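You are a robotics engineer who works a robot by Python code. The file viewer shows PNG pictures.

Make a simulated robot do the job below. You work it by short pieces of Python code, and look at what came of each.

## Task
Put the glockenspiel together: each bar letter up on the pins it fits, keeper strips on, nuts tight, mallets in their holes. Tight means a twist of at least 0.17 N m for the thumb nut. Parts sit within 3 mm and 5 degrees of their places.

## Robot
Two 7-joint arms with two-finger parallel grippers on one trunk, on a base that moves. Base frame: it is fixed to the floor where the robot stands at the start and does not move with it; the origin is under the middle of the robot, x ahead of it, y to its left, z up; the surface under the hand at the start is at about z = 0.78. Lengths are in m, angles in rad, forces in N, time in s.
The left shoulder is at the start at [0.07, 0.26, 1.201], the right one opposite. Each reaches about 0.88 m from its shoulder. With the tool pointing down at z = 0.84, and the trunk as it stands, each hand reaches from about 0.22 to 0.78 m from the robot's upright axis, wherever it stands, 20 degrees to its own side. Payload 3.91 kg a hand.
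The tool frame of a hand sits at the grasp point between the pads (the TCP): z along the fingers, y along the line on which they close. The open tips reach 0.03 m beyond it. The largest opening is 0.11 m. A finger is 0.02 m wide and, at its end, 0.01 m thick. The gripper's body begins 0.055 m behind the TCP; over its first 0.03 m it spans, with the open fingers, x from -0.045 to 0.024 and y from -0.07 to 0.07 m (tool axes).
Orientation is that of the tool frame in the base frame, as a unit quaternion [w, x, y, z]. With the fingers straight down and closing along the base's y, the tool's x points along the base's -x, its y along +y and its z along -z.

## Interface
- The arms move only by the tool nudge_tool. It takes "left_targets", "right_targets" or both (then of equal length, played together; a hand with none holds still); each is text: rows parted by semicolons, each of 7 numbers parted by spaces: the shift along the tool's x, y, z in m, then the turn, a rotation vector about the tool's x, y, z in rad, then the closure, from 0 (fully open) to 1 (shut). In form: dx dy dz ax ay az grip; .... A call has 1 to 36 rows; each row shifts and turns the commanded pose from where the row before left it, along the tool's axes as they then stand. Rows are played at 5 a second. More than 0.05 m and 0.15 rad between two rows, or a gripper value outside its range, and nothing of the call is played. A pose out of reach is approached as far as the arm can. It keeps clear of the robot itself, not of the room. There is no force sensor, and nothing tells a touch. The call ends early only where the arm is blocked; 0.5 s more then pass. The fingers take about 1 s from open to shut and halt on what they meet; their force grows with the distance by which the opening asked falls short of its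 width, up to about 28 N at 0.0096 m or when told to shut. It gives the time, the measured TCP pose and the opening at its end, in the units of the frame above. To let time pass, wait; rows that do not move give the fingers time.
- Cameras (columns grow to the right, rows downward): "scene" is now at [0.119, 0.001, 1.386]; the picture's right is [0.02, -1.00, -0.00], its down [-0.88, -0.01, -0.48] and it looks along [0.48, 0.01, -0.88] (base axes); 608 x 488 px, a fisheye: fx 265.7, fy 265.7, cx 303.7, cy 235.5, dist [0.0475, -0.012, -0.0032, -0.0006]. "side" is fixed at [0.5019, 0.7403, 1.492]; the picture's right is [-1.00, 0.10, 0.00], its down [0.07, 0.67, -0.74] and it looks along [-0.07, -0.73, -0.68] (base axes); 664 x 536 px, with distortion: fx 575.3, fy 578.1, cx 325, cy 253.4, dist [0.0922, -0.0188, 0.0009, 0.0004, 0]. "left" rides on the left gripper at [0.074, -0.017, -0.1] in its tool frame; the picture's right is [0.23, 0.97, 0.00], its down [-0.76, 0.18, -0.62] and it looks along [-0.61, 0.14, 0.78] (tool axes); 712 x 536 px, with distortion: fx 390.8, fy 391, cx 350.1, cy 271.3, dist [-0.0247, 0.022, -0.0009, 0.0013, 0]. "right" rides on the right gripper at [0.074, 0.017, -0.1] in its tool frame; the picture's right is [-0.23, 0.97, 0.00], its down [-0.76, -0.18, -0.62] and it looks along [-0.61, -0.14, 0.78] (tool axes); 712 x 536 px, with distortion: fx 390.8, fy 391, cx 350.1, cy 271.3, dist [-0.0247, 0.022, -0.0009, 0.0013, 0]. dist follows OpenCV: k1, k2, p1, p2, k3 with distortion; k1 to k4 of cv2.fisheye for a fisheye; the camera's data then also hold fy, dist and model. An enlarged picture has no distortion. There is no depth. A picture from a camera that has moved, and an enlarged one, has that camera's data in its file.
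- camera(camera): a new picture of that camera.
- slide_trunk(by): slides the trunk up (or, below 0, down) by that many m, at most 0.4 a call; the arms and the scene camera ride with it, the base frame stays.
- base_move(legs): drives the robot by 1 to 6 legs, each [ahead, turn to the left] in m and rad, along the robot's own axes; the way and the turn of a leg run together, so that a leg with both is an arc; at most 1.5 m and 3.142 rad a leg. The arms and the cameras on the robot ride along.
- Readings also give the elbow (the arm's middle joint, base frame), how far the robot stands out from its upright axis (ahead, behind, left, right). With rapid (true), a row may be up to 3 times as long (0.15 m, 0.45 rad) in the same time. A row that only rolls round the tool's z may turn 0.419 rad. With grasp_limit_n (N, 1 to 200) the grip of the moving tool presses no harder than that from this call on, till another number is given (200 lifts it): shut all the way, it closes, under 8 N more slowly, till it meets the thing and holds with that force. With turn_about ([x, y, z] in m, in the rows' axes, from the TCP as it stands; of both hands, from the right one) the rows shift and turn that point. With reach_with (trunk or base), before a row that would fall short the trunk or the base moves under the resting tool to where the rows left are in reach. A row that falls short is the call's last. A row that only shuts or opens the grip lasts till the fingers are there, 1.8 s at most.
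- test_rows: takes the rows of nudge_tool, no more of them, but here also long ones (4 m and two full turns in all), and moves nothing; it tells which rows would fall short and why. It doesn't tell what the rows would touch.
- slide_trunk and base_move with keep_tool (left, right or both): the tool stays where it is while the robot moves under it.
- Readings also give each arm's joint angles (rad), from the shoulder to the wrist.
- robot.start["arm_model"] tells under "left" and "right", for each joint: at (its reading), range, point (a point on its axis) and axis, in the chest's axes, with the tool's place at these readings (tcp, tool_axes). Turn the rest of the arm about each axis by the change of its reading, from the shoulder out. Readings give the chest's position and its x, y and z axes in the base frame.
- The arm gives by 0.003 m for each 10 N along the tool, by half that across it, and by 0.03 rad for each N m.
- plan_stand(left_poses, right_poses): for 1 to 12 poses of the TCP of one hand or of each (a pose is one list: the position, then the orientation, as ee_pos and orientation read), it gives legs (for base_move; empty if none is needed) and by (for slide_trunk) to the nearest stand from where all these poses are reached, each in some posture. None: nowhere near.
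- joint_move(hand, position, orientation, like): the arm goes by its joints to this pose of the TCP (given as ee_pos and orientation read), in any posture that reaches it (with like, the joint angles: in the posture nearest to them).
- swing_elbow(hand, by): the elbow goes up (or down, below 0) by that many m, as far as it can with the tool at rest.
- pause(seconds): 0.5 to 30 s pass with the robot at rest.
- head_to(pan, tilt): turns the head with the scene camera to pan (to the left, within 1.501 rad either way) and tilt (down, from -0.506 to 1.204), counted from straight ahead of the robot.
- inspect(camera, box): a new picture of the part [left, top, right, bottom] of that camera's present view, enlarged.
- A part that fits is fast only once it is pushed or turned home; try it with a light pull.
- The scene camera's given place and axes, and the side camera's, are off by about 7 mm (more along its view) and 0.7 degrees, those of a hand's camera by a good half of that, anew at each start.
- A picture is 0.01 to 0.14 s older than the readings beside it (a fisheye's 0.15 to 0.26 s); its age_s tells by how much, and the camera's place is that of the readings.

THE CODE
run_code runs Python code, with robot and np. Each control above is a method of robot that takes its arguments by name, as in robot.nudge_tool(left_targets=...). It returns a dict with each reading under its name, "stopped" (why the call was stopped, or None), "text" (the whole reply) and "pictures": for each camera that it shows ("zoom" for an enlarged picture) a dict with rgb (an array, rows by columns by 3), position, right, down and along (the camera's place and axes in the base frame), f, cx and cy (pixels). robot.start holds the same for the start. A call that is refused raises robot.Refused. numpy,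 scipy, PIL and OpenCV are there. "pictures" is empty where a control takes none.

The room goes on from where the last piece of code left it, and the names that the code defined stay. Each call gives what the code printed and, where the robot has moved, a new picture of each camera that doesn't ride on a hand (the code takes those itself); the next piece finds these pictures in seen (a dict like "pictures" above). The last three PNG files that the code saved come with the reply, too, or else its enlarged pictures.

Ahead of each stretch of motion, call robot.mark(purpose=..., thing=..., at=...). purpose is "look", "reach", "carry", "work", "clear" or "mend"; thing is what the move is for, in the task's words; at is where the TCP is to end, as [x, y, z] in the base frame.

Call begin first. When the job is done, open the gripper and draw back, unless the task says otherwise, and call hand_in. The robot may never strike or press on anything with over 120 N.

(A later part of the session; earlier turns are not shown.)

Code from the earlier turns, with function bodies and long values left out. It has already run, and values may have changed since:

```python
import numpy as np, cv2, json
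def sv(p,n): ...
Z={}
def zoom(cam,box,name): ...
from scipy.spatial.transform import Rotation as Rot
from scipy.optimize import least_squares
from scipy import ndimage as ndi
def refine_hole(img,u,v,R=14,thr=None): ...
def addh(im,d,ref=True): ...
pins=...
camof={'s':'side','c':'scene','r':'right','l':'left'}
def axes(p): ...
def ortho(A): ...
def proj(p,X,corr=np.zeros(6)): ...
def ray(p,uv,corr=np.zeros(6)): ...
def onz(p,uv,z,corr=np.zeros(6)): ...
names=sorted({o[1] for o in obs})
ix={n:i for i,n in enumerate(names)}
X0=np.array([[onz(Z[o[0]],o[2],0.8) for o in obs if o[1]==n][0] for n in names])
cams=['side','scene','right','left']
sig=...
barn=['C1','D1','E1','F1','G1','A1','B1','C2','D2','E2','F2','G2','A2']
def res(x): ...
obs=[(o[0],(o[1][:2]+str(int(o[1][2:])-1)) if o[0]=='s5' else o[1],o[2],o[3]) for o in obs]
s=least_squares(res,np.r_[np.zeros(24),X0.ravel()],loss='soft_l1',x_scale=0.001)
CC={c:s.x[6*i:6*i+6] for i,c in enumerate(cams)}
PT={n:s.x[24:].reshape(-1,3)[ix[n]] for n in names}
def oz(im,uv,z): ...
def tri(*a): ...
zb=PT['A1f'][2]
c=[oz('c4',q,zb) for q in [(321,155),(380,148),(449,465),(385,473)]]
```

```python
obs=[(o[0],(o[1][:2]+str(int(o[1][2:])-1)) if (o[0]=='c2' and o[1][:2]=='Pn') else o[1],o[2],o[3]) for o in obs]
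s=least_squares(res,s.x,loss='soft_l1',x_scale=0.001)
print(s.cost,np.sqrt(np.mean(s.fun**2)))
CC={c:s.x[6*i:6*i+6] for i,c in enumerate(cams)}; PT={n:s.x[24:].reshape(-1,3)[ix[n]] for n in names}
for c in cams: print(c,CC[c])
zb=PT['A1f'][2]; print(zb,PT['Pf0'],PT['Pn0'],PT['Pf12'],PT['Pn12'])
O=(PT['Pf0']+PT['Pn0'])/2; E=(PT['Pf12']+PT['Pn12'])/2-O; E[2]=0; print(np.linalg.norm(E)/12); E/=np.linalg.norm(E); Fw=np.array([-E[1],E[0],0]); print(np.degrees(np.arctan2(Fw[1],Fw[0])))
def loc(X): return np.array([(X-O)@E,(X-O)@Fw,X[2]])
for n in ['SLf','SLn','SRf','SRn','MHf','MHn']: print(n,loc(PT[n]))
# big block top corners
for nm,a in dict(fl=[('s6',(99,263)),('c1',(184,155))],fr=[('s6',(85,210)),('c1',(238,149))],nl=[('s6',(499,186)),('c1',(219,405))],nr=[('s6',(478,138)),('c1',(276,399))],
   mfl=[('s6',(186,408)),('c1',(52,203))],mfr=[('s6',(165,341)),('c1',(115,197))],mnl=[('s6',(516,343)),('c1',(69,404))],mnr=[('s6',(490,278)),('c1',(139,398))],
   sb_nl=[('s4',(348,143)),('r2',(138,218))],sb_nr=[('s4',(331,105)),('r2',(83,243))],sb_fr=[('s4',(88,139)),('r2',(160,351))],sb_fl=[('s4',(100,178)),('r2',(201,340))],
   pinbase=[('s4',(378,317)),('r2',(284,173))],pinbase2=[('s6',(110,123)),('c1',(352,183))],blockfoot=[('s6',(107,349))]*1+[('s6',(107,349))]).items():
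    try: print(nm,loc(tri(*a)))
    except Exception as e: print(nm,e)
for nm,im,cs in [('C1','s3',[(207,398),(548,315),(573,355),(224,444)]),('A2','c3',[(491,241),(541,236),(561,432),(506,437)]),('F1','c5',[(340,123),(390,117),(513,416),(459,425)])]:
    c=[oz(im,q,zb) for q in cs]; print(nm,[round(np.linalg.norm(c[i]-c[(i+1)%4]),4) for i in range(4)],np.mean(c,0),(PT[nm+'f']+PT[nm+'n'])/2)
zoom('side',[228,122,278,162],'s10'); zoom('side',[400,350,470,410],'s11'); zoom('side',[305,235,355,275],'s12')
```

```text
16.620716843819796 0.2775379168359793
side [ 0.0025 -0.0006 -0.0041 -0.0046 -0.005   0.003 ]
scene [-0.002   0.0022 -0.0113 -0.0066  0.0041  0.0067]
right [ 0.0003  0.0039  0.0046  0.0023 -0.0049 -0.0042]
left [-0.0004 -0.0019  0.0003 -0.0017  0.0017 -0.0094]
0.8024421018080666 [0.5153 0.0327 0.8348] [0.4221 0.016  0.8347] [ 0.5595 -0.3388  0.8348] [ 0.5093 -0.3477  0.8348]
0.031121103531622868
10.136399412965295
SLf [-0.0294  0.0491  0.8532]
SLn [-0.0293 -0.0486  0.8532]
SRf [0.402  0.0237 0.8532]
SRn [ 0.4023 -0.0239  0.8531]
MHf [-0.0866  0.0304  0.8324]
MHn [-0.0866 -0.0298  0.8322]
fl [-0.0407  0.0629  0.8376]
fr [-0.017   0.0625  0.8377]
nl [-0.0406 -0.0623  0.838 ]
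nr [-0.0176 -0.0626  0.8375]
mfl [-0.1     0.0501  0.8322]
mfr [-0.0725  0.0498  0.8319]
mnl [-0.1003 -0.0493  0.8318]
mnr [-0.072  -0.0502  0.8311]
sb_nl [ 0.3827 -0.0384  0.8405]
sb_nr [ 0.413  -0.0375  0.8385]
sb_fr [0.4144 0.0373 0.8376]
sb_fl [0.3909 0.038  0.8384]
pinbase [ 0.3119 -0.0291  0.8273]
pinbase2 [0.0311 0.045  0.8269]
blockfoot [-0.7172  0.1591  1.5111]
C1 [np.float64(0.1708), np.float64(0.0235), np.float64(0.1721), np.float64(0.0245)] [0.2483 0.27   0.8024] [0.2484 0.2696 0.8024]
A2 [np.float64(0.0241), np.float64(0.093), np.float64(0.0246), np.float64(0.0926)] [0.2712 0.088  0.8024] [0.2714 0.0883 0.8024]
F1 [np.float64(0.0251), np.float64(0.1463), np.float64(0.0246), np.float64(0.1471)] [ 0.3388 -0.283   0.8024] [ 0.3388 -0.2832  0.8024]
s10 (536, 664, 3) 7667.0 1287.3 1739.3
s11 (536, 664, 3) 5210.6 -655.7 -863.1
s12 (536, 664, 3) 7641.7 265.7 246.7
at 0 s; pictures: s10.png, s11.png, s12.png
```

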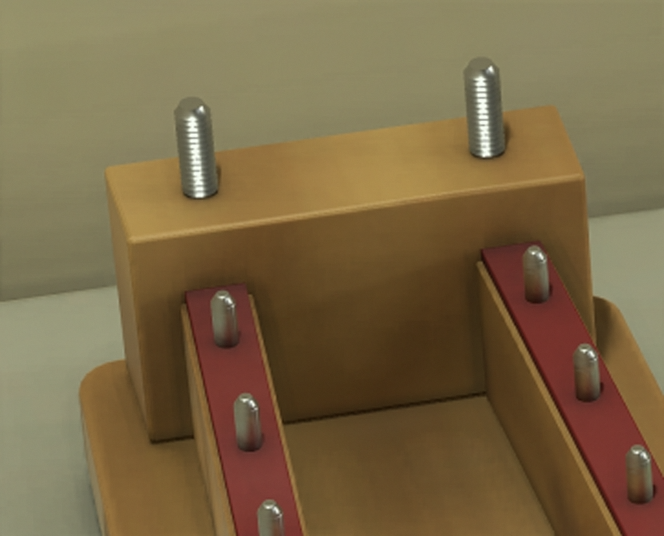

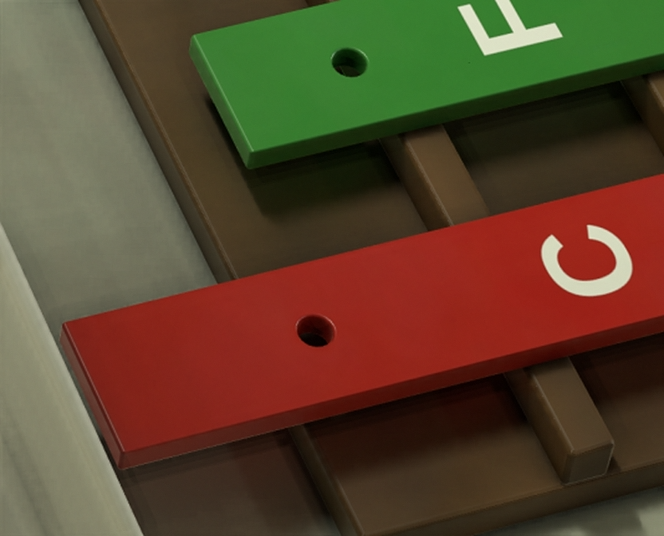

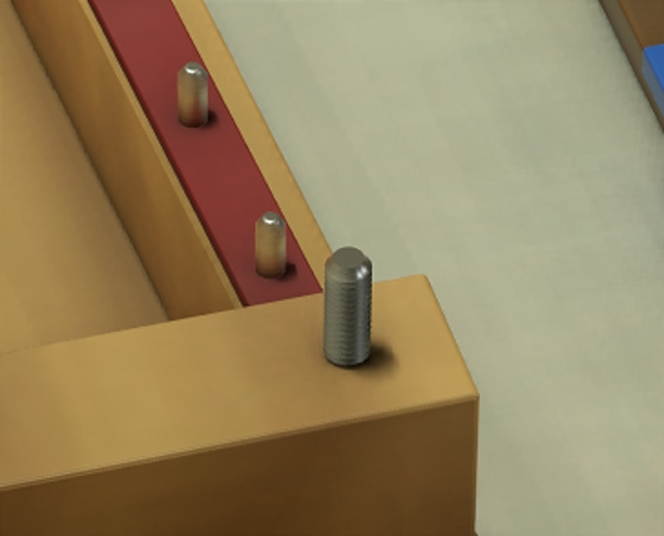

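```python
from scipy.spatial.transform import Slerp
def q2R(q): return Rot.from_quat([q[1],q[2],q[3],q[0]])
def R2q(R): x,y,z,w=R.as_quat(); return [w,x,y,z]
RD=Rot.from_matrix(np.diag([-1.,1,-1]))
def down(yaw_deg): return Rot.from_euler('z',yaw_deg,degrees=True)*RD
last=dict(robot.start)
def meas(h): return np.array(last[h+'_ee_pos']),q2R(last[h+'_orientation'])
cmd={h:[*meas(h),0.0] for h in('left','right')}
def rows_from(start,poses):
    p,R=start[0],start[1]; out=[]
    for (q,S,g) in poses:
        d=R.inv().apply(q-p); a=(R.inv()*S).as_rotvec()
        out.append(' '.join('%.6f'%v for v in [*d,*a])+' %.4f'%g); p,R=q,S
    return '; '.join(out)
def test(h,poses,start=None):
    r=robot.test_rows(**{h+'_targets':rows_from(start or cmd[h],[(np.array(p,float),R,0) for p,R in poses])}); return r
def bc(b): return (PT[b+'f']+PT[b+'n'])/2
def pc(i): return (PT['Pf%d'%i]+PT['Pn%d'%i])/2
up=lambda z:np.array([0,0,z])
r=test('left',[(bc('C1')+up(.1),down(10)),(bc('C1')+up(.026),down(10)),(bc('C1')+up(.1),down(10)),(pc(0)+up(.08),down(10)),(pc(0)+up(.026),down(10))]); print(r)
for b,i in [('E1',2),('G1',4)]:
    print(b,test('left',[(bc(b)+up(.1),down(10)),(bc(b)+up(.026),down(10)),(bc(b)+up(.1),down(10)),(pc(i)+up(.08),down(10)),(pc(i)+up(.026),down(10))])['text'])
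for i,b in enumerate(barn):
    print(b,test('right',[(np.array([.33,-.2,1.0]),down(10)),(bc(b)+up(.1),down(10)),(bc(b)+up(.026),down(10)),(bc(b)+up(.1),down(10)),(pc(i)+up(.08),down(10)),(pc(i)+up(.026),down(10))])['text'])
```

```text
{'stopped': None, 'text': 'left hand would fall short: row 1, 2, 3, 4, 5 (row 1: joint 5, 7 at its end (1 is at the shoulder); short by 0.336 m and 0.14 rad; another posture of the arm reaches the last pose; with reach_with the robot looks for a place from which the rows are in reach)', 'left hand would fall short': 'row 1, 2, 3, 4, 5 (row 1: joint 5, 7 at its end (1 is at the shoulder); short by 0.336 m and 0.14 rad; another posture of the arm reaches the last pose; with reach_with the robot looks for a place from which the rows are in reach)', 'pictures': {}}
E1 left hand would fall short: row 1, 2, 3, 4, 5 (row 1: joint 5, 7 at its end (1 is at the shoulder); short by 0.297 m and 0.157 rad; another posture of the arm reaches the last pose; with reach_with the robot looks for a place from which the rows are in reach)
G1 left hand would fall short: row 1, 2, 3, 4, 5 (row 1: joint 5, 7 at its end (1 is at the shoulder); short by 0.317 m and 0.157 rad; another posture of the arm reaches the last pose; with reach_with the robot looks for a place from which the rows are in reach)
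C1 right hand would fall short: row 1, 2, 3, 4, 5 (row 1: joint 4 at its end (1 is at the shoulder); short by 0.225 m and 0.175 rad; another posture of the arm reaches the last pose; with reach_with the robot looks for a place from which the rows are in reach)
D1 right hand would fall short: row 1, 2, 3, 4, 5 (row 1: joint 4 at its end (1 is at the shoulder); short by 0.225 m and 0.175 rad; another posture of the arm reaches the last pose; with reach_with the robot looks for a place from which the rows are in reach)
E1 right hand would fall short: row 1, 2, 3, 4, 5 (row 1: joint 4 at its end (1 is at the shoulder); short by 0.225 m and 0.175 rad; another posture of the arm reaches the last pose; with reach_with the robot looks for a place from which the rows are in reach)
F1 right hand would fall short: row 1, 2, 3, 4, 5, 6 (row 1: joint 4 at its end (1 is at the shoulder); short by 0.225 m and 0.175 rad; another posture of the arm reaches the last pose; with reach_with the robot looks for a place from which the rows are in reach)
G1 right hand would fall short: row 1, 2, 3, 4, 5, 6 (row 1: joint 4 at its end (1 is at the shoulder); short by 0.225 m and 0.175 rad; another posture of the arm reaches the last pose; with reach_with the robot looks for a place from which the rows are in reach)
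A1 right hand would fall short: row 1, 2, 3, 4, 5, 6 (row 1: joint 4 at its end (1 is at the shoulder); short by 0.225 m and 0.175 rad; another posture of the arm reaches the last pose; with reach_with the robot looks for a place from which the rows are in reach)
B1 right hand would fall short: row 1, 2, 3, 4, 5, 6 (row 1: joint 4 at its end (1 is at the shoulder); short by 0.225 m and 0.175 rad; another posture of the arm reaches the last pose; with reach_with the robot looks for a place from which the rows are in reach)
C2 right hand would fall short: row 1, 2, 3, 4, 5, 6 (row 1: joint 4 at its end (1 is at the shoulder); short by 0.225 m and 0.175 rad; another posture of the arm reaches the last pose; with reach_with the robot looks for a place from which the rows are in reach)
D2 right hand would fall short: row 1, 2, 3, 4, 5, 6 (row 1: joint 4 at its end (1 is at the shoulder); short by 0.225 m and 0.175 rad; another posture of the arm reaches the last pose; with reach_with the robot looks for a place from which the rows are in reach)
E2 right hand would fall short: row 1, 2, 3, 4, 5, 6 (row 1: joint 4 at its end (1 is at the shoulder); short by 0.225 m and 0.175 rad; another posture of the arm reaches the last pose; with reach_with the robot looks for a place from which the rows are in reach)
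F2 right hand would fall short: row 1, 2, 3, 4, 5, 6 (row 1: joint 4 at its end (1 is at the shoulder); short by 0.225 m and 0.175 rad; another posture of the arm reaches the last pose; with reach_with the robot looks for a place from which the rows are in reach)
G2 right hand would fall short: row 1, 2, 3, 4, 5, 6 (row 1: joint 4 at its end (1 is at the shoulder); short by 0.225 m and 0.175 rad; another posture of the arm reaches the last pose; with reach_with the robot looks for a place from which the rows are in reach)
A2 right hand would fall short: row 1, 2, 3, 4, 5, 6 (row 1: joint 4 at its end (1 is at the shoulder); short by 0.225 m and 0.175 rad; another posture of the arm reaches the last pose; with reach_with the robot looks for a place from which the rows are in reach)
at 0 s; pictures: scene, side
```

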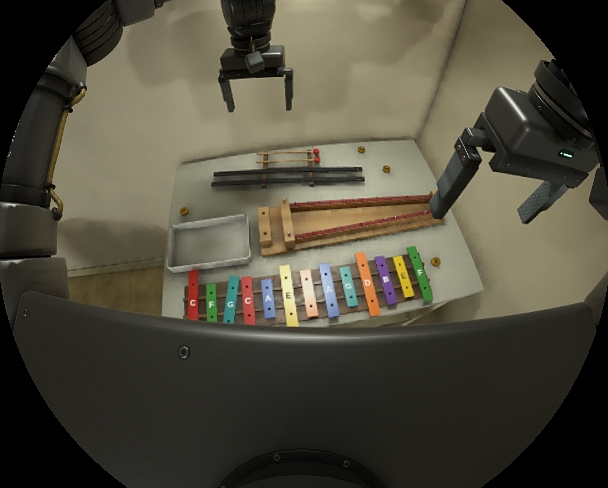

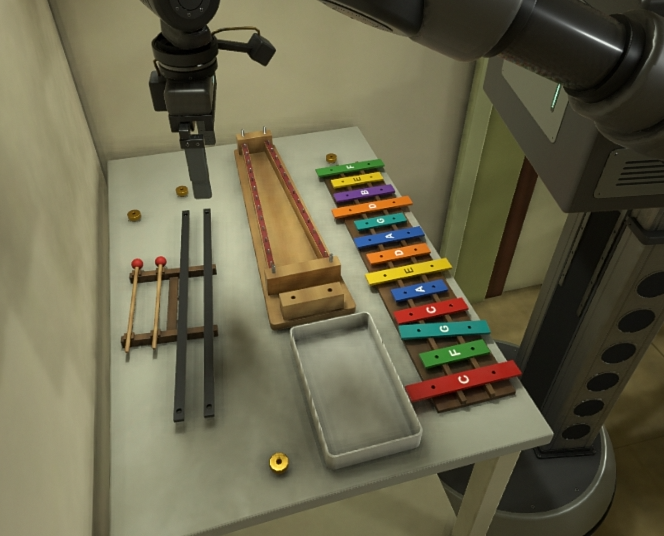

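```python
AM=robot.start['arm_model']
def rodr(a,t):
    K=np.array([[0,-a[2],a[1]],[a[2],0,-a[0]],[-a[1],a[0],0]]); return np.eye(3)+np.sin(t)*K+(1-np.cos(t))*K@K
AMn={h:dict(at=np.array(m['at']),pt=np.array(m['point']),ax=np.array(m['axis'])/np.linalg.norm(m['axis'],axis=1)[:,None],tcp=np.array(m['tcp']),ta=ortho(np.array(m['tool_axes']).T),rg=np.array(m['range'])) for h,m in AM.items()}
def fk(h,q,chest=None,full=False):
    m=AMn[h]; R=np.eye(3); t=np.zeros(3); P=[];A=[]
    ch=np.array(last['chest position']) if chest is None else np.array(chest)
    for i in range(7):
        P.append(R@m['pt'][i]+t+ch); A.append(R@m['ax'][i])
        Ri=rodr(m['ax'][i],q[i]-m['at'][i]); t=t+R@(m['pt'][i]-Ri@m['pt'][i]); R=R@Ri
    p=R@m['tcp']+t+ch; Rt=R@m['ta']
    return (p,Rt,np.array(P),np.array(A)) if full else (p,Rt)
def ik(h,p,R,q0,chest=None,it=60,center=0.0):
    m=AMn[h]; q=np.array(q0,float); Rm=R.as_matrix(); lo,hi=m['rg'][:,0],m['rg'][:,1]
    for k in range(it):
        x,Rt,P,A=fk(h,q,chest,True)
        e=np.r_[p-x,0.3*Rot.from_matrix(Rm@Rt.T).as_rotvec()]
        J=np.r_[np.cross(A,x-P).T,0.3*A.T]
        Jp=J.T@np.linalg.inv(J@J.T+1e-4*np.eye(6)); dq=Jp@e
        if center and k<it-10:
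            u=(q-(lo+hi)/2)/((hi-lo)/2); dq+=-center*(np.eye(7)-np.linalg.pinv(J)@J)@(u**5)
        n=np.abs(dq).max()
        if n>0.4: dq*=0.4/n
        q=np.clip(q+dq,lo,hi)
        if not center and np.linalg.norm(e)<1e-5: break
    x,Rt=fk(h,q,chest); err=np.linalg.norm(np.r_[p-x,0.3*Rot.from_matrix(Rm@Rt.T).as_rotvec()])
    return q,err,np.min(np.minimum(q-lo,hi-q))
rng=np.random.default_rng(0)
def sols(h,p,R,n=14,chest=None):
    m=AMn[h]; out=[]
    for i in range(n):
        q,e,mg=ik(h,p,R,rng.uniform(m['rg'][:,0],m['rg'][:,1]),chest,center=0.3)
        if e<1e-3 and not any(np.abs(q-o[0]).max()<0.3 for o in out): out.append((q,mg,fk(h,q,chest,True)[2][3]))
    return out
import time; t=time.time()
for h,p in [('left',bc('C1')),('left',bc('E1')),('left',pc(0)),('right',bc('F1')),('right',bc('D2')),('right',bc('F2')),('right',pc(10))]:
    for y in (10,190):
        for o in sols(h,p+up(.03),down(y)): print(h,p,y,np.round(o[0],2),round(o[1],2),np.round(o[2],2))
print(time.time()-t)
```

```text
left [0.2798 0.0419 0.8024] 190 [ 1.58 -0.13 -2.05  2.27 -1.18 -0.3   0.94] 0.24 [0.44 0.18 1.19]
left [0.4687 0.0244 0.8348] 190 [ 1.67  0.02 -1.98  1.69 -1.16  0.05  0.26] 0.31 [0.45 0.24 1.22]
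right [ 0.3388 -0.2832  0.8024] 10 [ 1.56  0.76 -2.07  2.38 -1.21 -0.37  2.95] 0.05 [ 0.36 -0.5   1.18]
right [ 0.3388 -0.2832  0.8024] 190 [ 1.55  0.76 -2.05  2.38 -1.23 -0.36 -0.19] 0.13 [ 0.36 -0.5   1.18]
right [ 0.2882 -0.0046  0.8024] 10 [ 1.59 -0.2  -2.03  2.15 -1.16 -0.23 -2.59] 0.2 [ 0.44 -0.16  1.19]
right [ 0.2882 -0.0046  0.8024] 190 [ 1.58 -0.19 -2.02  2.15 -1.18 -0.23  0.55] 0.21 [ 0.44 -0.16  1.19]
right [ 0.5234 -0.2821  0.8348] 10 [ 1.62  0.63 -1.92  1.72 -1.25 -0.01  2.47] 0.22 [ 0.39 -0.46  1.21]
right [ 0.5234 -0.2821  0.8348] 190 [ 1.65  0.62 -1.98  1.73 -1.2   0.01 -0.66] 0.26 [ 0.39 -0.46  1.22]
3.8399698734283447
at 0 s; pictures: none, as the robot has not moved
```

```python
Q0={'left':np.array([1.6,0.2,-2.0,2.0,-1.15,-0.1,0.3]),'right':np.array([1.6,0.2,-2.0,2.0,-1.15,-0.1,0.0])}
def mg(h,p,R,ch):
    q,e,m=ik(h,p,R,Q0[h],ch,it=70,center=0.3); return (m if e<1e-3 else -e),q
for dx in (0,-0.08):
  for dz in (0,0.06,0.12,0.18):
    ch=np.array([dx,0,1.2+dz])
    for h in ('left','right'):
        print(dx,dz,h[0],'pick',np.round([min(mg(h,bc(b)+up(z),down(190),ch)[0] for z in(.026,.09)) for b in barn],2))
        print(dx,dz,h[0],'plac',np.round([min(mg(h,pc(i)+up(z),down(190),ch)[0] for z in(.026,.07)) for i in range(13)],2))
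```

```text
0 0 l pick [-0.14 -0.03  0.14 -0.25 -0.1   0.11 -0.09 -0.05  0.19 -0.17 -0.13  0.02  0.01]
0 0 l plac [ 0.31  0.3   0.26  0.18  0.09 -0.01 -0.08 -0.16 -0.28 -0.31 -0.29 -0.35 -0.32]
0 0 r pick [-0.23  0.02  0.1   0.02 -0.1   0.16 -0.   -0.05  0.21 -0.   -0.16  0.08 -0.  ]
0 0 r plac [0.3  0.31 0.31 0.31 0.31 0.3  0.29 0.28 0.27 0.26 0.25 0.24 0.23]
0 0.06 l pick [-0.07 -0.03  0.25 -0.27 -0.04  0.11 -0.09  0.01  0.19 -0.18 -0.06  0.02  0.12]
0 0.06 l plac [ 0.29  0.28  0.26  0.17  0.07 -0.03 -0.11 -0.24 -0.3  -0.29 -0.3  -0.32 -0.32]
0 0.06 r pick [-0.23  0.13  0.1   0.13 -0.1   0.26  0.11 -0.05  0.21  0.11 -0.16  0.19 -0.  ]
0 0.06 r plac [0.28 0.29 0.3  0.3  0.3  0.3  0.3  0.29 0.28 0.28 0.27 0.26 0.26]
0 0.12 l pick [ 0.03 -0.03  0.23 -0.26  0.09  0.13 -0.09  0.17  0.22 -0.18  0.04  0.04  0.24]
0 0.12 l plac [ 0.28  0.27  0.25  0.16  0.05 -0.07 -0.16 -0.27 -0.32 -0.29 -0.32 -0.31 -0.34]
0 0.12 r pick [-0.23  0.27  0.13  0.26 -0.09  0.25  0.26 -0.04  0.23  0.26 -0.16  0.26  0.02]
0 0.12 r plac [0.26 0.28 0.29 0.29 0.3  0.3  0.3  0.3  0.3  0.3  0.29 0.29 0.29]
0 0.18 l pick [ 0.23 -0.02  0.23 -0.26  0.23  0.17 -0.09  0.24  0.22 -0.18  0.24  0.07  0.24]
0 0.18 l plac [ 0.28  0.26  0.23  0.13  0.04 -0.18 -0.22 -0.28 -0.27 -0.28 -0.31 -0.34 -0.36]
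0 0.18 r pick [-0.23  0.27  0.17  0.31 -0.08  0.25  0.28 -0.02  0.23  0.29 -0.15  0.26  0.06]
0 0.18 r plac [0.25 0.27 0.29 0.29 0.3  0.31 0.31 0.31 0.32 0.32 0.33 0.33 0.33]
-0.08 0 l pick [-0.01 -0.01  0.3  -0.32  0.04  0.2  -0.09  0.13  0.3  -0.18 -0.    0.09  0.24]
-0.08 0 l plac [ 0.28  0.27  0.19  0.07 -0.05 -0.12 -0.15 -0.21 -0.24 -0.23 -0.25 -0.28 -0.31]
-0.08 0 r pick [-0.22  0.29  0.21  0.24 -0.07  0.31  0.28 -0.01  0.3   0.26 -0.14  0.3   0.09]
-0.08 0 r plac [0.24 0.27 0.28 0.28 0.28 0.28 0.27 0.27 0.26 0.25 0.24 0.23 0.22]
-0.08 0.06 l pick [ 0.1  -0.01  0.28 -0.35  0.15  0.2  -0.1   0.24  0.27 -0.21  0.1   0.09  0.28]
-0.08 0.06 l plac [ 0.27  0.25  0.16  0.02 -0.08 -0.13 -0.18 -0.22 -0.23 -0.25 -0.28 -0.3  -0.33]
-0.08 0.06 r pick [-0.24  0.29  0.21  0.26 -0.07  0.29  0.28 -0.01  0.28  0.27 -0.15  0.29  0.09]
-0.08 0.06 r plac [0.23 0.26 0.27 0.28 0.28 0.28 0.28 0.28 0.27 0.27 0.26 0.26 0.25]
-0.08 0.12 l pick [ 0.25 -0.01  0.27 -0.37  0.27  0.21 -0.1   0.28  0.26 -0.29  0.25  0.1   0.28]
-0.08 0.12 l plac [ 0.26  0.24  0.1  -0.05 -0.1  -0.19 -0.21 -0.25 -0.26 -0.28 -0.3  -0.32 -0.35]
-0.08 0.12 r pick [-0.24  0.29  0.22  0.28 -0.07  0.28  0.29 -0.01  0.26  0.29 -0.15  0.29  0.1 ]
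-0.08 0.12 r plac [0.19 0.25 0.26 0.27 0.28 0.28 0.29 0.29 0.29 0.28 0.28 0.28 0.28]
-0.08 0.18 l pick [ 0.3  -0.01  0.27 -0.41  0.28  0.23 -0.11  0.28  0.26 -0.33  0.28  0.11  0.28]
-0.08 0.18 l plac [ 0.26  0.13 -0.03 -0.11 -0.22 -0.22 -0.24 -0.26 -0.28 -0.3  -0.32 -0.34 -0.37]
-0.08 0.18 r pick [-0.2   0.3   0.23  0.33 -0.06  0.28  0.31  0.01  0.26  0.31 -0.15  0.29  0.13]
-0.08 0.18 r plac [0.06 0.2  0.26 0.27 0.28 0.29 0.29 0.3  0.3  0.31 0.31 0.31 0.31]
at 0 s; pictures: none, as the robot has not moved
```

```python
print('table corners',oz('s1',(490,38),0.783)); 
sp=robot.start['pictures']['side']
def side_px(uv,z):
    K=np.array([[575.3,0,325],[0,578.1,253.4],[0,0,1]]); n=cv2.undistortPoints(np.array([[uv]],float),K,sp['dist'])[0,0]
    p=dict(sp); p.update(f=1,cx=0,cy=0); return onz(p,n,z,CC['side'])
for uv,z in [((552,436),.783),((358,127),.783),((107,160),.783),((110,500),.783),((537,457),.3),((590,452),.3),((615,480),.28),((560,535),.25),((566,212),1.08),((484,87),1.08)]: print(uv,side_px(uv,z))
def stand(ahead,turn):
    if abs(turn)<1e-6: return np.array([ahead,0,0.])
    r=ahead/turn; return np.array([r*np.sin(turn),r*(1-np.cos(turn)),0])
def mgs(h,p,R,b,th,dz,q0=None):
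    Rz=Rot.from_euler('z',-th); q,e,m=ik(h,Rz.apply(p-b),Rz*R,Q0[h] if q0 is None else q0,np.array([0,0,1.2+dz]),it=50,center=0.3); return (m if e<1e-3 else -e),q
key=[(bc('C1')+up(.026),190),(bc('C1')+up(.09),190),(bc('F2')+up(.09),190),(bc('F1')+up(.09),190),(bc('E2')+up(.09),190),(bc('G2')+up(.09),190),(pc(0)+up(.02),190),(pc(11)+up(.02),190)]
for ah in (0,-.08,-.15):
  for th in (20,30,40):
    for dz in (0.0,0.1,0.2):
        b=stand(ah,np.radians(th)); print(ah,th,dz,np.round([mgs('right',p,down(y),b,np.radians(th),dz)[0] for p,y in key],2))
```

```text
table corners [ 0.2937 -0.4804  0.783 ]
(552, 436) [0.1492 0.3543 0.783 ]
(358, 127) [ 0.2929 -0.478   0.783 ]
(107, 160) [ 0.8631 -0.3832  0.783 ]
(110, 500) [0.725  0.3844 0.783 ]
(537, 457) [-0.0358  0.1365  0.3   ]
(590, 452) [-0.1552  0.1337  0.3   ]
(615, 480) [-0.1897  0.1887  0.28  ]
(560, 535) [-0.0396  0.2774  0.25  ]
(566, 212) [0.1687 0.2444 1.08  ]
(484, 87) [ 0.1689 -0.0672  1.08  ]
0 20 0.0 [-0.06 -0.06 -0.01 -0.12 -0.15 -0.11  0.3   0.17]
0 20 0.1 [-0.05 -0.06 -0.01  0.01 -0.02  0.01  0.3   0.34]
0 20 0.2 [-0.   -0.05  0.03  0.33  0.29  0.25  0.33  0.51]
0 30 0.0 [ 0.04  0.04  0.11 -0.15 -0.2  -0.2   0.28  0.17]
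0 30 0.1 [ 0.07  0.05  0.12 -0.01 -0.05 -0.05  0.29  0.47]
0 30 0.2 [0.12 0.08 0.17 0.28 0.24 0.24 0.35 0.68]
0 40 0.0 [ 0.2   0.2   0.25 -0.14 -0.21 -0.32  0.21  0.35]
0 40 0.1 [ 0.22  0.2   0.26  0.   -0.05 -0.12  0.28  0.54]
0 40 0.2 [0.24 0.23 0.24 0.28 0.22 0.18 0.38 0.8 ]
-0.08 20 0.0 [-0.03 -0.02  0.07  0.   -0.02  0.01  0.29  0.2 ]
-0.08 20 0.1 [-0.04 -0.03  0.07  0.22  0.18  0.22  0.3   0.33]
-0.08 20 0.2 [-0.02 -0.04  0.08  0.44  0.38  0.29  0.34  0.47]
-0.08 30 0.0 [ 0.13  0.13  0.23 -0.05 -0.08 -0.07  0.28  0.15]
-0.08 30 0.1 [0.13 0.13 0.23 0.13 0.07 0.09 0.31 0.38]
-0.08 30 0.2 [0.12 0.13 0.24 0.41 0.38 0.3  0.36 0.57]
-0.08 40 0.0 [ 0.3   0.31  0.33 -0.07 -0.12 -0.14  0.25  0.3 ]
-0.08 40 0.1 [ 0.26  0.28  0.29  0.09  0.01 -0.01  0.3   0.58]
-0.08 40 0.2 [0.28 0.26 0.27 0.36 0.31 0.3  0.39 0.77]
-0.15 20 0.0 [-0.03 -0.02  0.11  0.13  0.18  0.25  0.27  0.22]
-0.15 20 0.1 [-0.07 -0.04  0.1   0.26  0.26  0.28  0.28  0.32]
-0.15 20 0.2 [-0.24 -0.1   0.08  0.41  0.38  0.32  0.35  0.44]
-0.15 30 0.0 [0.16 0.17 0.29 0.03 0.06 0.09 0.27 0.18]
-0.15 30 0.1 [0.13 0.15 0.27 0.28 0.25 0.26 0.3  0.35]
-0.15 30 0.2 [-0.06  0.11  0.25  0.52  0.44  0.33  0.36  0.51]
-0.15 40 0.0 [ 0.29  0.3   0.32  0.02 -0.03 -0.03  0.25  0.17]
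-0.15 40 0.1 [0.27 0.28 0.3  0.22 0.17 0.16 0.31 0.45]
-0.15 40 0.2 [0.27 0.26 0.29 0.48 0.44 0.35 0.39 0.64]
at 0 s; pictures: none, as the robot has not moved
```

```python
zoom('side',[0,0,664,536],'sfull'); zoom('scene',[380,0,560,200],'cw'); zoom('right',[0,0,360,360],'rw')
```

```text
sfull (536, 664, 3) 589.1 325.4 254.2
cw (608, 608, 3) 302.9 -41.9 649.5
rw (539, 712, 3) 581.2 540.8 405.5
at 0 s; pictures: sfull.png, cw.png, rw.png
```

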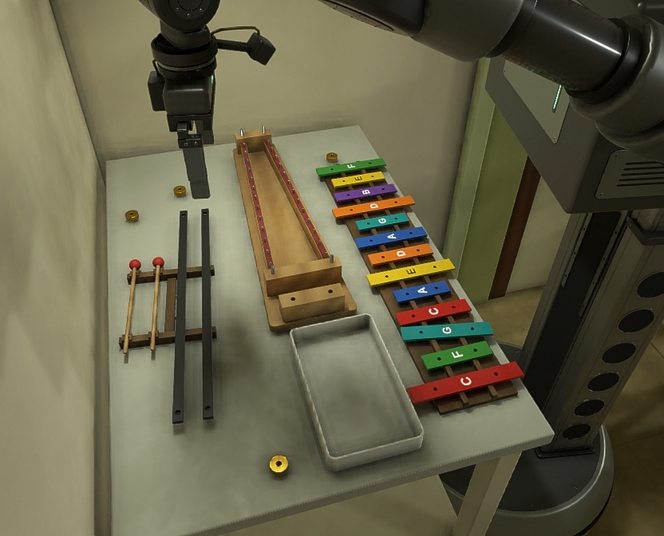

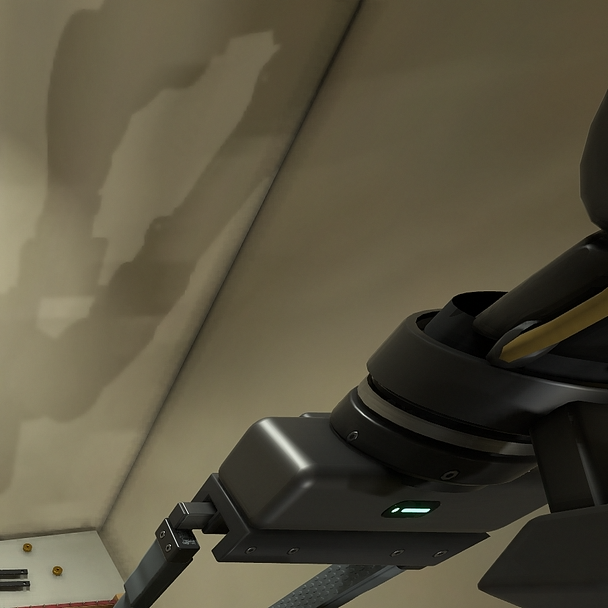

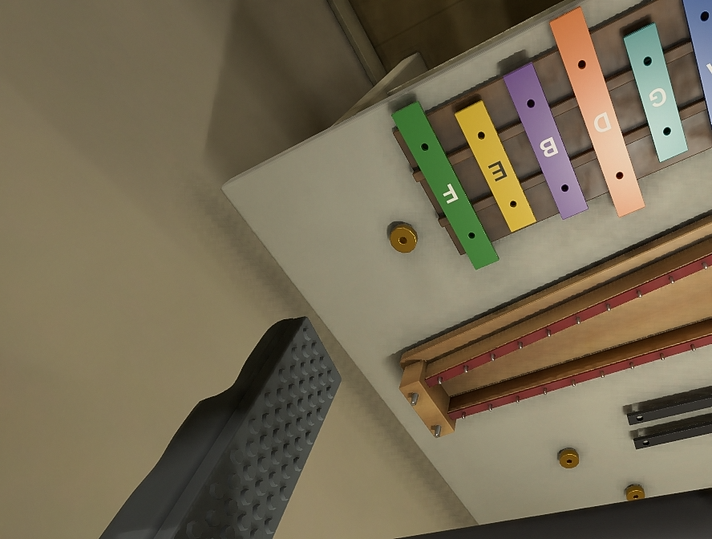

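```python
def cross2(a,b):
    (o1,d1),(o2,d2)=a,b; t=np.linalg.solve(np.array([d1[:2],-d2[:2]]).T,(o2-o1)[:2]); return o1+d1*t[0]
for a in [(362,0),(230,270),(103,527)]:
    for b in [(45,10),(88,130)]: print(cross2(ray(Z['cw'],a,CC['scene']),ray(Z['sfull'],b,CC['side'])))
print('wall foot (right cam)',[oz('rw',q,0.0) for q in [(320,0),(372,80),(345,0),(385,70)]],'side',[oz('sfull',q,0.0) for q in [(470,302),(530,290),(485,300)]])
for ah,th,dz in [(-.08,32,.18),(-.12,32,.15),(-.15,32,.13)]:
    b=stand(ah,np.radians(th)); Rz=Rot.from_euler('z',th,degrees=True)
    for nm,p,y in [('C1',bc('C1')+up(.026),190),('F1',bc('F1')+up(.026),190),('F1h',bc('F1')+up(.1),190),('G2h',bc('G2')+up(.1),190),('p0',pc(0)+up(.02),190),('p11',pc(11)+up(.02),190),('A2',bc('A2')+up(.02),100),('p12',pc(12)+up(.02),100),('A2',bc('A2')+up(.02),280),('p12',pc(12)+up(.02),280)]:
        m,q=mgs('right',p,down(y),b,np.radians(th),dz); P=fk('right',q,[0,0,1.2+dz],True)[2]
        print(ah,nm,round(m,2),np.round(q,2),np.round(Rz.apply(P[3])+b,2),np.round(Rz.apply(P[4])+b,2))
```

```text
[ 0.905  -0.4205  1.4472]
[ 0.8899 -0.4125  1.4462]
[ 0.906  -0.4236  1.2599]
[ 0.8909 -0.4155  1.2625]
[ 0.9071 -0.4268  0.7559]
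[ 0.892  -0.4186  0.7681]
wall foot (right cam) [array([ 0.1806, -0.5771,  0.    ]), array([ 0.3252, -0.5366,  0.    ]), array([ 0.1913, -0.5321,  0.    ]), array([ 0.3148, -0.5045,  0.    ])] side [array([-0.1484, -0.6008,  0.    ]), array([-0.3771, -0.6374,  0.    ]), array([-0.2032, -0.6051,  0.    ])]
-0.08 C1 0.16 [ 0.94 -0.24 -1.6   0.86 -1.23 -0.54 -0.16] [0.3  0.05 1.17] [0.29 0.27 1.09]
-0.08 F1 0.53 [ 0.34  1.26 -1.38  1.98 -0.67 -0.63 -0.82] [ 0.35 -0.47  1.25] [ 0.37 -0.31  1.08]
-0.08 F1h 0.31 [ 0.51  1.39 -1.42  2.2  -0.86 -0.62 -0.63] [ 0.36 -0.49  1.3 ] [ 0.38 -0.3   1.16]
-0.08 G2h 0.27 [ 1.12  0.73 -1.97  2.24 -1.2  -0.69  0.26] [ 0.47 -0.26  1.24] [ 0.35 -0.08  1.15]
-0.08 p0 0.35 [ 1.11  0.54 -1.74  1.44 -1.11 -0.34 -0.33] [ 0.47 -0.19  1.22] [0.49 0.02 1.12]
-0.08 p11 0.56 [ 0.75  1.22 -1.44  1.46 -0.9  -0.18 -1.03] [ 0.4  -0.44  1.27] [ 0.54 -0.32  1.12]
-0.08 A2 0.28 [ 0.99  0.22 -1.85  1.64 -1.19 -0.6   1.77] [ 0.41 -0.09  1.17] [0.31 0.1  1.08]
-0.08 p12 0.59 [ 0.72  1.26 -1.41  1.41 -0.88 -0.13  0.47] [ 0.39 -0.45  1.27] [ 0.54 -0.35  1.12]
-0.08 A2 0.3 [ 1.01  0.22 -1.88  1.65 -1.17 -0.58 -1.36] [ 0.41 -0.08  1.17] [0.31 0.1  1.08]
-0.08 p12 0.39 [ 0.92  1.26 -1.71  1.43 -0.79 -0.09 -2.61] [ 0.4  -0.44  1.29] [ 0.54 -0.35  1.12]
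-0.12 C1 0.16 [ 1.07 -0.24 -1.7   0.85 -1.24 -0.37 -0.12] [0.29 0.05 1.17] [0.28 0.27 1.09]
-0.12 F1 0.52 [ 0.51  1.29 -1.4   1.99 -0.82 -0.55 -0.73] [ 0.33 -0.48  1.23] [ 0.37 -0.3   1.08]
-0.12 F1h 0.31 [ 0.73  1.4  -1.47  2.2  -1.02 -0.51 -0.54] [ 0.33 -0.49  1.28] [ 0.37 -0.3   1.16]
-0.12 G2h 0.27 [ 1.25  0.76 -1.97  2.23 -1.2  -0.56  0.23] [ 0.44 -0.27  1.25] [ 0.34 -0.08  1.16]
-0.12 p0 0.33 [ 1.21  0.52 -1.77  1.37 -1.13 -0.23 -0.36] [ 0.44 -0.18  1.22] [0.49 0.02 1.12]
-0.12 p11 0.47 [ 0.92  1.2  -1.5   1.39 -1.   -0.13 -1.04] [ 0.38 -0.43  1.25] [ 0.54 -0.32  1.12]
-0.12 A2 0.28 [ 1.1   0.24 -1.88  1.65 -1.18 -0.48  1.77] [ 0.4  -0.09  1.17] [0.3  0.1  1.08]
-0.12 p12 0.49 [ 0.88  1.23 -1.47  1.33 -0.98 -0.08  0.45] [ 0.37 -0.45  1.25] [ 0.54 -0.35  1.12]
-0.12 A2 0.3 [ 1.12  0.24 -1.91  1.66 -1.16 -0.47 -1.36] [ 0.4  -0.09  1.18] [0.3  0.1  1.08]
-0.12 p12 0.38 [ 1.07  1.23 -1.77  1.35 -0.88 -0.03 -2.62] [ 0.38 -0.44  1.27] [ 0.54 -0.34  1.12]
-0.15 C1 0.16 [ 1.14 -0.25 -1.73  0.81 -1.24 -0.27 -0.15] [0.27 0.05 1.17] [0.27 0.27 1.09]
-0.15 F1 0.54 [ 0.65  1.29 -1.44  1.98 -0.92 -0.49 -0.69] [ 0.31 -0.48  1.23] [ 0.37 -0.3   1.09]
-0.15 F1h 0.34 [ 0.9   1.39 -1.52  2.17 -1.11 -0.43 -0.51] [ 0.31 -0.49  1.27] [ 0.37 -0.29  1.16]
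-0.15 G2h 0.26 [ 1.33  0.78 -1.96  2.2  -1.2  -0.46  0.18] [ 0.42 -0.29  1.25] [ 0.34 -0.09  1.16]
-0.15 p0 0.32 [ 1.27  0.5  -1.79  1.28 -1.14 -0.15 -0.41] [ 0.42 -0.18  1.22] [0.48 0.02 1.12]
-0.15 p11 0.41 [ 1.03  1.16 -1.55  1.31 -1.05 -0.08 -1.06] [ 0.36 -0.43  1.24] [ 0.53 -0.32  1.12]
-0.15 A2 0.29 [ 1.18  0.26 -1.89  1.64 -1.18 -0.41  1.74] [ 0.38 -0.1   1.18] [0.3  0.1  1.08]
-0.15 p12 0.42 [ 1.    1.19 -1.53  1.25 -1.04 -0.04  0.42] [ 0.36 -0.44  1.24] [ 0.54 -0.35  1.12]
-0.15 A2 0.31 [ 1.19  0.25 -1.91  1.64 -1.16 -0.4  -1.39] [ 0.38 -0.1   1.18] [0.3  0.1  1.08]
-0.15 p12 0.36 [ 1.18  1.19 -1.83  1.28 -0.94  0.03 -2.64] [ 0.37 -0.43  1.26] [ 0.53 -0.34  1.12]
at 0 s; pictures: none, as the robot has not moved
```

```python
def wall(P): return ((P[...,1]+0.42)-(P[...,0]-0.9)*0.168)/1.014
def swivel(h,p,R,b,th,dz,q0=None):
    Rz=Rot.from_euler('z',th,degrees=True); pl=Rz.inv().apply(p-b); Rl=Rz.inv()*R; ch=np.array([0,0,1.2+dz]); m=AMn[h]
    q,e,mm=ik(h,pl,Rl,Q0[h] if q0 is None else q0,ch,it=50,center=0.3)
    if e>1e-3: return None
    out=[]
    for sg in (1,-1):
        qq=q.copy(); prev=None; seq=[]
        for k in range(60):
            x,Rt,P,A=fk(h,qq,ch,True); seq.append((qq.copy(),Rz.apply(P[3])+b))
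            J=np.r_[np.cross(A,x-P).T,A.T]; n=np.linalg.svd(J)[2][-1]
            if prev is None: n*=sg
            elif n@prev<0: n=-n
            prev=n; qq,e,mm=ik(h,pl,Rl,qq+0.1*n,ch,it=6)
            if e>1e-3 or mm<0.02: break
        out.append(seq)
    return out[1][::-1]+out[0][1:],out[0][0]
SRn=PT['SRn'];SRf=PT['SRf']
for b,th,dz in [((0,0),0,.18),((-.08,-.02),32,.18),((-.15,-.04),32,.13),((-.08,.15),10,.15),((-.08,.2),0,.15),((-.08,.25),-10,.15)]:
    b=np.array([*b,0.]); print(b,th,dz)
    for nm,p in [('C1',bc('C1')+up(.03)),('F2',bc('F2')+up(.08)),('F1',bc('F1')+up(.06)),('p11',pc(11)+up(.03)),('SRn',SRn+up(.02)),('N1',PT['N1']+up(.03))]:
        s_=swivel('right',p,down(190),b,th,dz)
        if s_ is None: print('  ',nm,None); continue
        w=[wall(e) for q,e in s_[0]]; print('  ',nm,'centered',round(wall(s_[1][1]),3),np.round(s_[1][1],2),'ends',round(w[0],3),np.round(s_[0][0][1],2),round(w[-1],3),np.round(s_[0][-1][1],2),'min',round(min(w),3))
```

```text
[0. 0. 0.] 0 0.18
   C1 None
   F2 None
   F1 centered 0.015 [ 0.31 -0.5   1.22] ends 0.025 [ 0.26 -0.5   1.16] 0.058 [ 0.39 -0.45  1.3 ] min 0.014
   p11 centered 0.063 [ 0.37 -0.45  1.24] ends 0.082 [ 0.33 -0.43  1.16] 0.105 [ 0.42 -0.39  1.32] min 0.062
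   SRn centered 0.024 [ 0.34 -0.49  1.25] ends 0.044 [ 0.31 -0.47  1.17] 0.06 [ 0.4  -0.44  1.33] min 0.024
   N1 centered -0.001 [ 0.27 -0.53  1.2 ] ends 0.038 [ 0.2  -0.5   1.11] 0.037 [ 0.37 -0.47  1.29] min -0.002
[-0.08 -0.02  0.  ] 32 0.18
   C1 centered 0.565 [0.31 0.05 1.17] ends 0.541 [0.14 0.   1.06] 0.613 [0.3  0.1  1.25] min 0.506
   F2 centered 0.541 [0.37 0.04 1.23] ends 0.52 [0.36 0.02 1.18] 0.616 [0.33 0.11 1.34] min 0.52
   F1 centered 0.031 [ 0.35 -0.48  1.27] ends 0.075 [ 0.42 -0.42  1.31] 0.039 [ 0.23 -0.49  1.16] min 0.02
   p11 centered 0.064 [ 0.39 -0.44  1.27] ends 0.083 [ 0.33 -0.43  1.16] 0.103 [ 0.44 -0.39  1.34] min 0.06
   SRn centered 0.036 [ 0.37 -0.47  1.3 ] ends 0.057 [ 0.3  -0.46  1.17] 0.062 [ 0.41 -0.44  1.34] min 0.031
   N1 centered 0.024 [ 0.34 -0.49  1.28] ends 0.072 [ 0.17 -0.47  1.11] 0.063 [ 0.41 -0.44  1.3 ] min 0.012
[-0.15 -0.04  0.  ] 32 0.13
   C1 centered 0.57 [0.26 0.05 1.18] ends 0.551 [0.12 0.01 1.04] 0.609 [0.25 0.09 1.26] min 0.523
   F2 centered 0.529 [0.32 0.02 1.24] ends 0.513 [0.32 0.   1.19] 0.585 [0.29 0.07 1.33] min 0.513
   F1 centered 0.033 [ 0.31 -0.49  1.25] ends 0.068 [ 0.36 -0.44  1.3 ] 0.03 [ 0.25 -0.5   1.17] min 0.026
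   p11 centered 0.085 [ 0.36 -0.42  1.24] ends 0.093 [ 0.33 -0.42  1.17] 0.116 [ 0.39 -0.39  1.31] min 0.083
   SRn centered 0.052 [ 0.33 -0.46  1.26] ends 0.061 [ 0.3  -0.46  1.17] 0.077 [ 0.36 -0.43  1.31] min 0.05
   N1 centered 0.022 [ 0.29 -0.5   1.25] ends 0.036 [ 0.2  -0.5   1.12] 0.05 [ 0.34 -0.46  1.29] min 0.015
[-0.08  0.15  0.  ] 10 0.15
   C1 centered 0.57 [0.33 0.06 1.17] ends 0.557 [0.31 0.05 1.13] 0.626 [0.33 0.12 1.26] min 0.557
   F2 centered 0.541 [0.37 0.04 1.23] ends 0.525 [0.36 0.02 1.19] 0.625 [0.35 0.12 1.34] min 0.525
   F1 centered 0.113 [ 0.2  -0.42  1.26] ends 0.138 [ 0.14 -0.41  1.17] 0.128 [ 0.26 -0.4   1.32] min 0.113
   p11 centered 0.197 [ 0.32 -0.32  1.24] ends 0.305 [ 0.26 -0.22  1.07] 0.212 [ 0.35 -0.3   1.3 ] min 0.197
   SRn centered 0.182 [ 0.31 -0.33  1.25] ends 0.262 [ 0.26 -0.26  1.09] 0.19 [ 0.33 -0.32  1.3 ] min 0.181
   N1 centered 0.122 [ 0.21 -0.41  1.24] ends 0.172 [ 0.14 -0.37  1.12] 0.139 [ 0.27 -0.38  1.3 ] min 0.122
[-0.08  0.2   0.  ] 0 0.15
   C1 centered 0.565 [0.3  0.05 1.17] ends 0.555 [0.28 0.04 1.13] 0.61 [0.32 0.1  1.25] min 0.555
   F2 centered 0.529 [0.34 0.02 1.23] ends 0.515 [0.33 0.01 1.19] 0.602 [0.34 0.1  1.33] min 0.515
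   F1 centered 0.16 [ 0.16 -0.38  1.25] ends 0.183 [ 0.12 -0.37  1.17] 0.174 [ 0.22 -0.36  1.32] min 0.159
   p11 centered 0.308 [ 0.32 -0.21  1.22] ends 0.341 [ 0.31 -0.17  1.19] 0.291 [ 0.32 -0.22  1.24] min 0.291
   SRn None
   N1 centered 0.176 [ 0.18 -0.36  1.22] ends 0.229 [ 0.14 -0.32  1.11] 0.19 [ 0.24 -0.34  1.29] min 0.175
[-0.08  0.25  0.  ] -10 0.15
   C1 centered 0.564 [0.27 0.05 1.17] ends 0.559 [0.25 0.04 1.14] 0.597 [0.29 0.08 1.23] min 0.559
   F2 centered 0.522 [0.3  0.01 1.23] ends 0.511 [ 0.29 -0.    1.19] 0.58 [0.31 0.07 1.31] min 0.511
   F1 centered 0.219 [ 0.14 -0.33  1.24] ends 0.245 [ 0.11 -0.3   1.16] 0.232 [ 0.19 -0.3   1.31] min 0.219
   p11 None
   SRn None
   N1 centered 0.257 [ 0.18 -0.28  1.21] ends 0.321 [ 0.13 -0.22  1.09] 0.259 [ 0.21 -0.27  1.26] min 0.254
at 0 s; pictures: none, as the robot has not moved
```

```python
print('leg',[oz('sfull',(500,462),z) for z in(.75,.72)],[oz('sfull',(473,530),z) for z in(.6,.55,.5,.45)])
Kn=(PT['KnL']+PT['KnR'])/2;Kf=(PT['KfL']+PT['KfR'])/2
tasks=[('C1',bc('C1')+up(.03),190),('C1h',bc('C1')+up(.08),190),('G2h',bc('G2')+up(.08),190),('D1h',bc('D1')+up(.08),190),('F1',bc('F1')+up(.03),190),('F1h',bc('F1')+up(.08),190),('p11',pc(11)+up(.03),190),('SRn',SRn+up(.02),190),('N1',PT['N1']+up(.03),190),('N3',PT['N3']+up(.02),190),('N4',PT['N4']+up(.02),190),('Kf',Kf+up(.025),100)]
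for sh,th in [((.10,-.11),27),((.11,-.13),27),((.07,-.11),27)]:
    Rz=Rot.from_euler('z',th,degrees=True); b=np.array([*sh,0])-Rz.apply([.07,-.26,0]); print('base',b,'leg dist',np.hypot(b[0]-.2,b[1]-.31))
    for nm,p,y in tasks:
        o=[]
        for dz in(-.1,0,.1,.2):
            m,q=mgs('right',p,down(y),b,np.radians(th),dz); P=fk('right',q,[0,0,1.2+dz],True)[2]; o.append('%5.2f w%5.2f J4 %.2f'%(m,wall(Rz.apply(P[3])+b),q[3]))
        print('  ',nm.ljust(4),' | '.join(o))
```

```text
leg [array([0.2194, 0.3671, 0.75  ]), array([0.2082, 0.352 , 0.72  ])] [array([0.2379, 0.3934, 0.6   ]), array([0.2233, 0.3739, 0.55  ]), array([0.2087, 0.3543, 0.5   ]), array([0.1941, 0.3348, 0.45  ])]
base [-0.0804  0.0899  0.    ] leg dist 0.3564833990903916
   C1    0.31 w 0.61 J4 2.01 |  0.29 w 0.62 J4 1.88 |  0.26 w 0.60 J4 1.64 |  0.26 w 0.57 J4 1.30
   C1h   0.33 w 0.60 J4 2.04 |  0.30 w 0.61 J4 1.96 |  0.28 w 0.61 J4 1.77 |  0.26 w 0.59 J4 1.49
   G2h  -0.14 w 0.17 J4 2.51 | -0.09 w 0.21 J4 2.51 |  0.07 w 0.20 J4 2.44 |  0.39 w 0.19 J4 2.13
   D1h  -0.13 w 0.12 J4 2.51 | -0.07 w 0.14 J4 2.51 |  0.10 w 0.14 J4 2.41 |  0.40 w 0.15 J4 2.11
   F1    0.07 w 0.10 J4 2.44 |  0.22 w 0.07 J4 2.30 |  0.44 w 0.08 J4 2.07 |  0.73 w 0.10 J4 1.79
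   F1h   0.04 w 0.11 J4 2.47 |  0.13 w 0.08 J4 2.38 |  0.32 w 0.08 J4 2.19 |  0.58 w 0.09 J4 1.94
   p11  -0.08 w 0.10 J4 1.65 |  0.13 w 0.10 J4 1.60 |  0.40 w 0.12 J4 1.46 |  0.60 w 0.15 J4 1.19
   SRn  -0.12 w 0.08 J4 1.52 |  0.13 w 0.08 J4 1.52 |  0.45 w 0.10 J4 1.39 |  0.65 w 0.13 J4 1.13
   N1    0.31 w 0.09 J4 2.20 |  0.44 w 0.07 J4 2.07 |  0.65 w 0.08 J4 1.86 |  0.94 w 0.10 J4 1.58
   N3   -0.18 w 0.37 J4 0.23 | -0.18 w 0.38 J4 0.03 | -0.15 w 0.37 J4 0.06 | -0.15 w 0.37 J4 0.03
   N4    0.11 w 0.67 J4 0.61 | -0.02 w 0.68 J4 0.43 | -0.23 w 0.67 J4 0.22 | -0.25 w 0.64 J4 0.43
   Kf    0.19 w 0.41 J4 0.98 |  0.23 w 0.42 J4 0.79 |  0.38 w 0.48 J4 0.41 | -0.14 w 0.48 J4 0.35
base [-0.0704  0.0699  0.    ] leg dist 0.36163097163025426
   C1    0.25 w 0.60 J4 1.95 |  0.24 w 0.61 J4 1.81 |  0.25 w 0.60 J4 1.58 |  0.25 w 0.57 J4 1.22
   C1h   0.28 w 0.59 J4 1.97 |  0.24 w 0.61 J4 1.89 |  0.25 w 0.61 J4 1.71 |  0.24 w 0.59 J4 1.42
   G2h  -0.16 w 0.18 J4 2.51 | -0.10 w 0.23 J4 2.51 |  0.05 w 0.22 J4 2.46 |  0.37 w 0.19 J4 2.14
   D1h  -0.14 w 0.12 J4 2.51 | -0.09 w 0.15 J4 2.51 |  0.07 w 0.15 J4 2.45 |  0.38 w 0.14 J4 2.13
   F1    0.00 w 0.08 J4 2.51 |  0.15 w 0.05 J4 2.36 |  0.39 w 0.06 J4 2.12 |  0.68 w 0.09 J4 1.83
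   F1h  -0.01 w 0.10 J4 2.51 |  0.06 w 0.05 J4 2.45 |  0.27 w 0.06 J4 2.25 |  0.53 w 0.07 J4 1.99
   p11  -0.08 w 0.08 J4 1.74 |  0.12 w 0.08 J4 1.69 |  0.40 w 0.09 J4 1.54 |  0.59 w 0.12 J4 1.28
   SRn  -0.11 w 0.06 J4 1.64 |  0.13 w 0.06 J4 1.62 |  0.45 w 0.08 J4 1.49 |  0.65 w 0.10 J4 1.24
   N1    0.23 w 0.07 J4 2.28 |  0.38 w 0.05 J4 2.14 |  0.59 w 0.06 J4 1.93 |  0.88 w 0.08 J4 1.64
   N3   -0.15 w 0.36 J4 0.34 | -0.17 w 0.35 J4 0.09 | -0.15 w 0.36 J4 0.05 | -0.14 w 0.36 J4 0.03
   N4    0.05 w 0.66 J4 0.59 | -0.08 w 0.67 J4 0.40 | -0.24 w 0.67 J4 0.12 | -0.26 w 0.63 J4 0.43
   Kf    0.19 w 0.39 J4 1.01 |  0.23 w 0.41 J4 0.82 |  0.39 w 0.47 J4 0.42 | -0.14 w 0.47 J4 0.26
base [-0.1104  0.0899  0.    ] leg dist 0.38053238104603854
   C1    0.35 w 0.59 J4 1.96 |  0.31 w 0.60 J4 1.83 |  0.27 w 0.59 J4 1.59 |  0.28 w 0.57 J4 1.24
   C1h   0.37 w 0.58 J4 1.99 |  0.33 w 0.60 J4 1.91 |  0.29 w 0.60 J4 1.72 |  0.27 w 0.58 J4 1.44
   G2h  -0.09 w 0.18 J4 2.51 | -0.04 w 0.20 J4 2.51 |  0.15 w 0.20 J4 2.36 |  0.41 w 0.19 J4 2.06
   D1h  -0.08 w 0.13 J4 2.51 | -0.03 w 0.14 J4 2.51 |  0.18 w 0.15 J4 2.33 |  0.47 w 0.16 J4 2.04
   F1    0.16 w 0.10 J4 2.35 |  0.30 w 0.08 J4 2.21 |  0.52 w 0.09 J4 2.00 |  0.80 w 0.11 J4 1.71
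   F1h   0.13 w 0.12 J4 2.38 |  0.22 w 0.08 J4 2.29 |  0.40 w 0.08 J4 2.11 |  0.65 w 0.10 J4 1.86
   p11  -0.04 w 0.12 J4 1.51 |  0.13 w 0.12 J4 1.46 |  0.38 w 0.14 J4 1.31 |  0.56 w 0.17 J4 1.03
   SRn  -0.10 w 0.10 J4 1.37 |  0.11 w 0.10 J4 1.37 |  0.40 w 0.12 J4 1.24 |  0.60 w 0.15 J4 0.96
   N1    0.40 w 0.09 J4 2.12 |  0.52 w 0.08 J4 1.98 |  0.73 w 0.09 J4 1.78 |  0.93 w 0.11 J4 1.49
   N3   -0.23 w 0.38 J4 0.03 | -0.18 w 0.38 J4 0.03 | -0.16 w 0.38 J4 0.05 | -0.17 w 0.38 J4 0.03
   N4   -0.05 w 0.68 J4 0.49 | -0.14 w 0.69 J4 0.35 | -0.22 w 0.65 J4 0.45 | -0.26 w 0.64 J4 0.43
   Kf    0.18 w 0.46 J4 0.66 |  0.32 w 0.48 J4 0.47 | -0.07 w 0.51 J4 0.27 | -0.18 w 0.48 J4 0.43
at 0 s; pictures: none, as the robot has not moved
```

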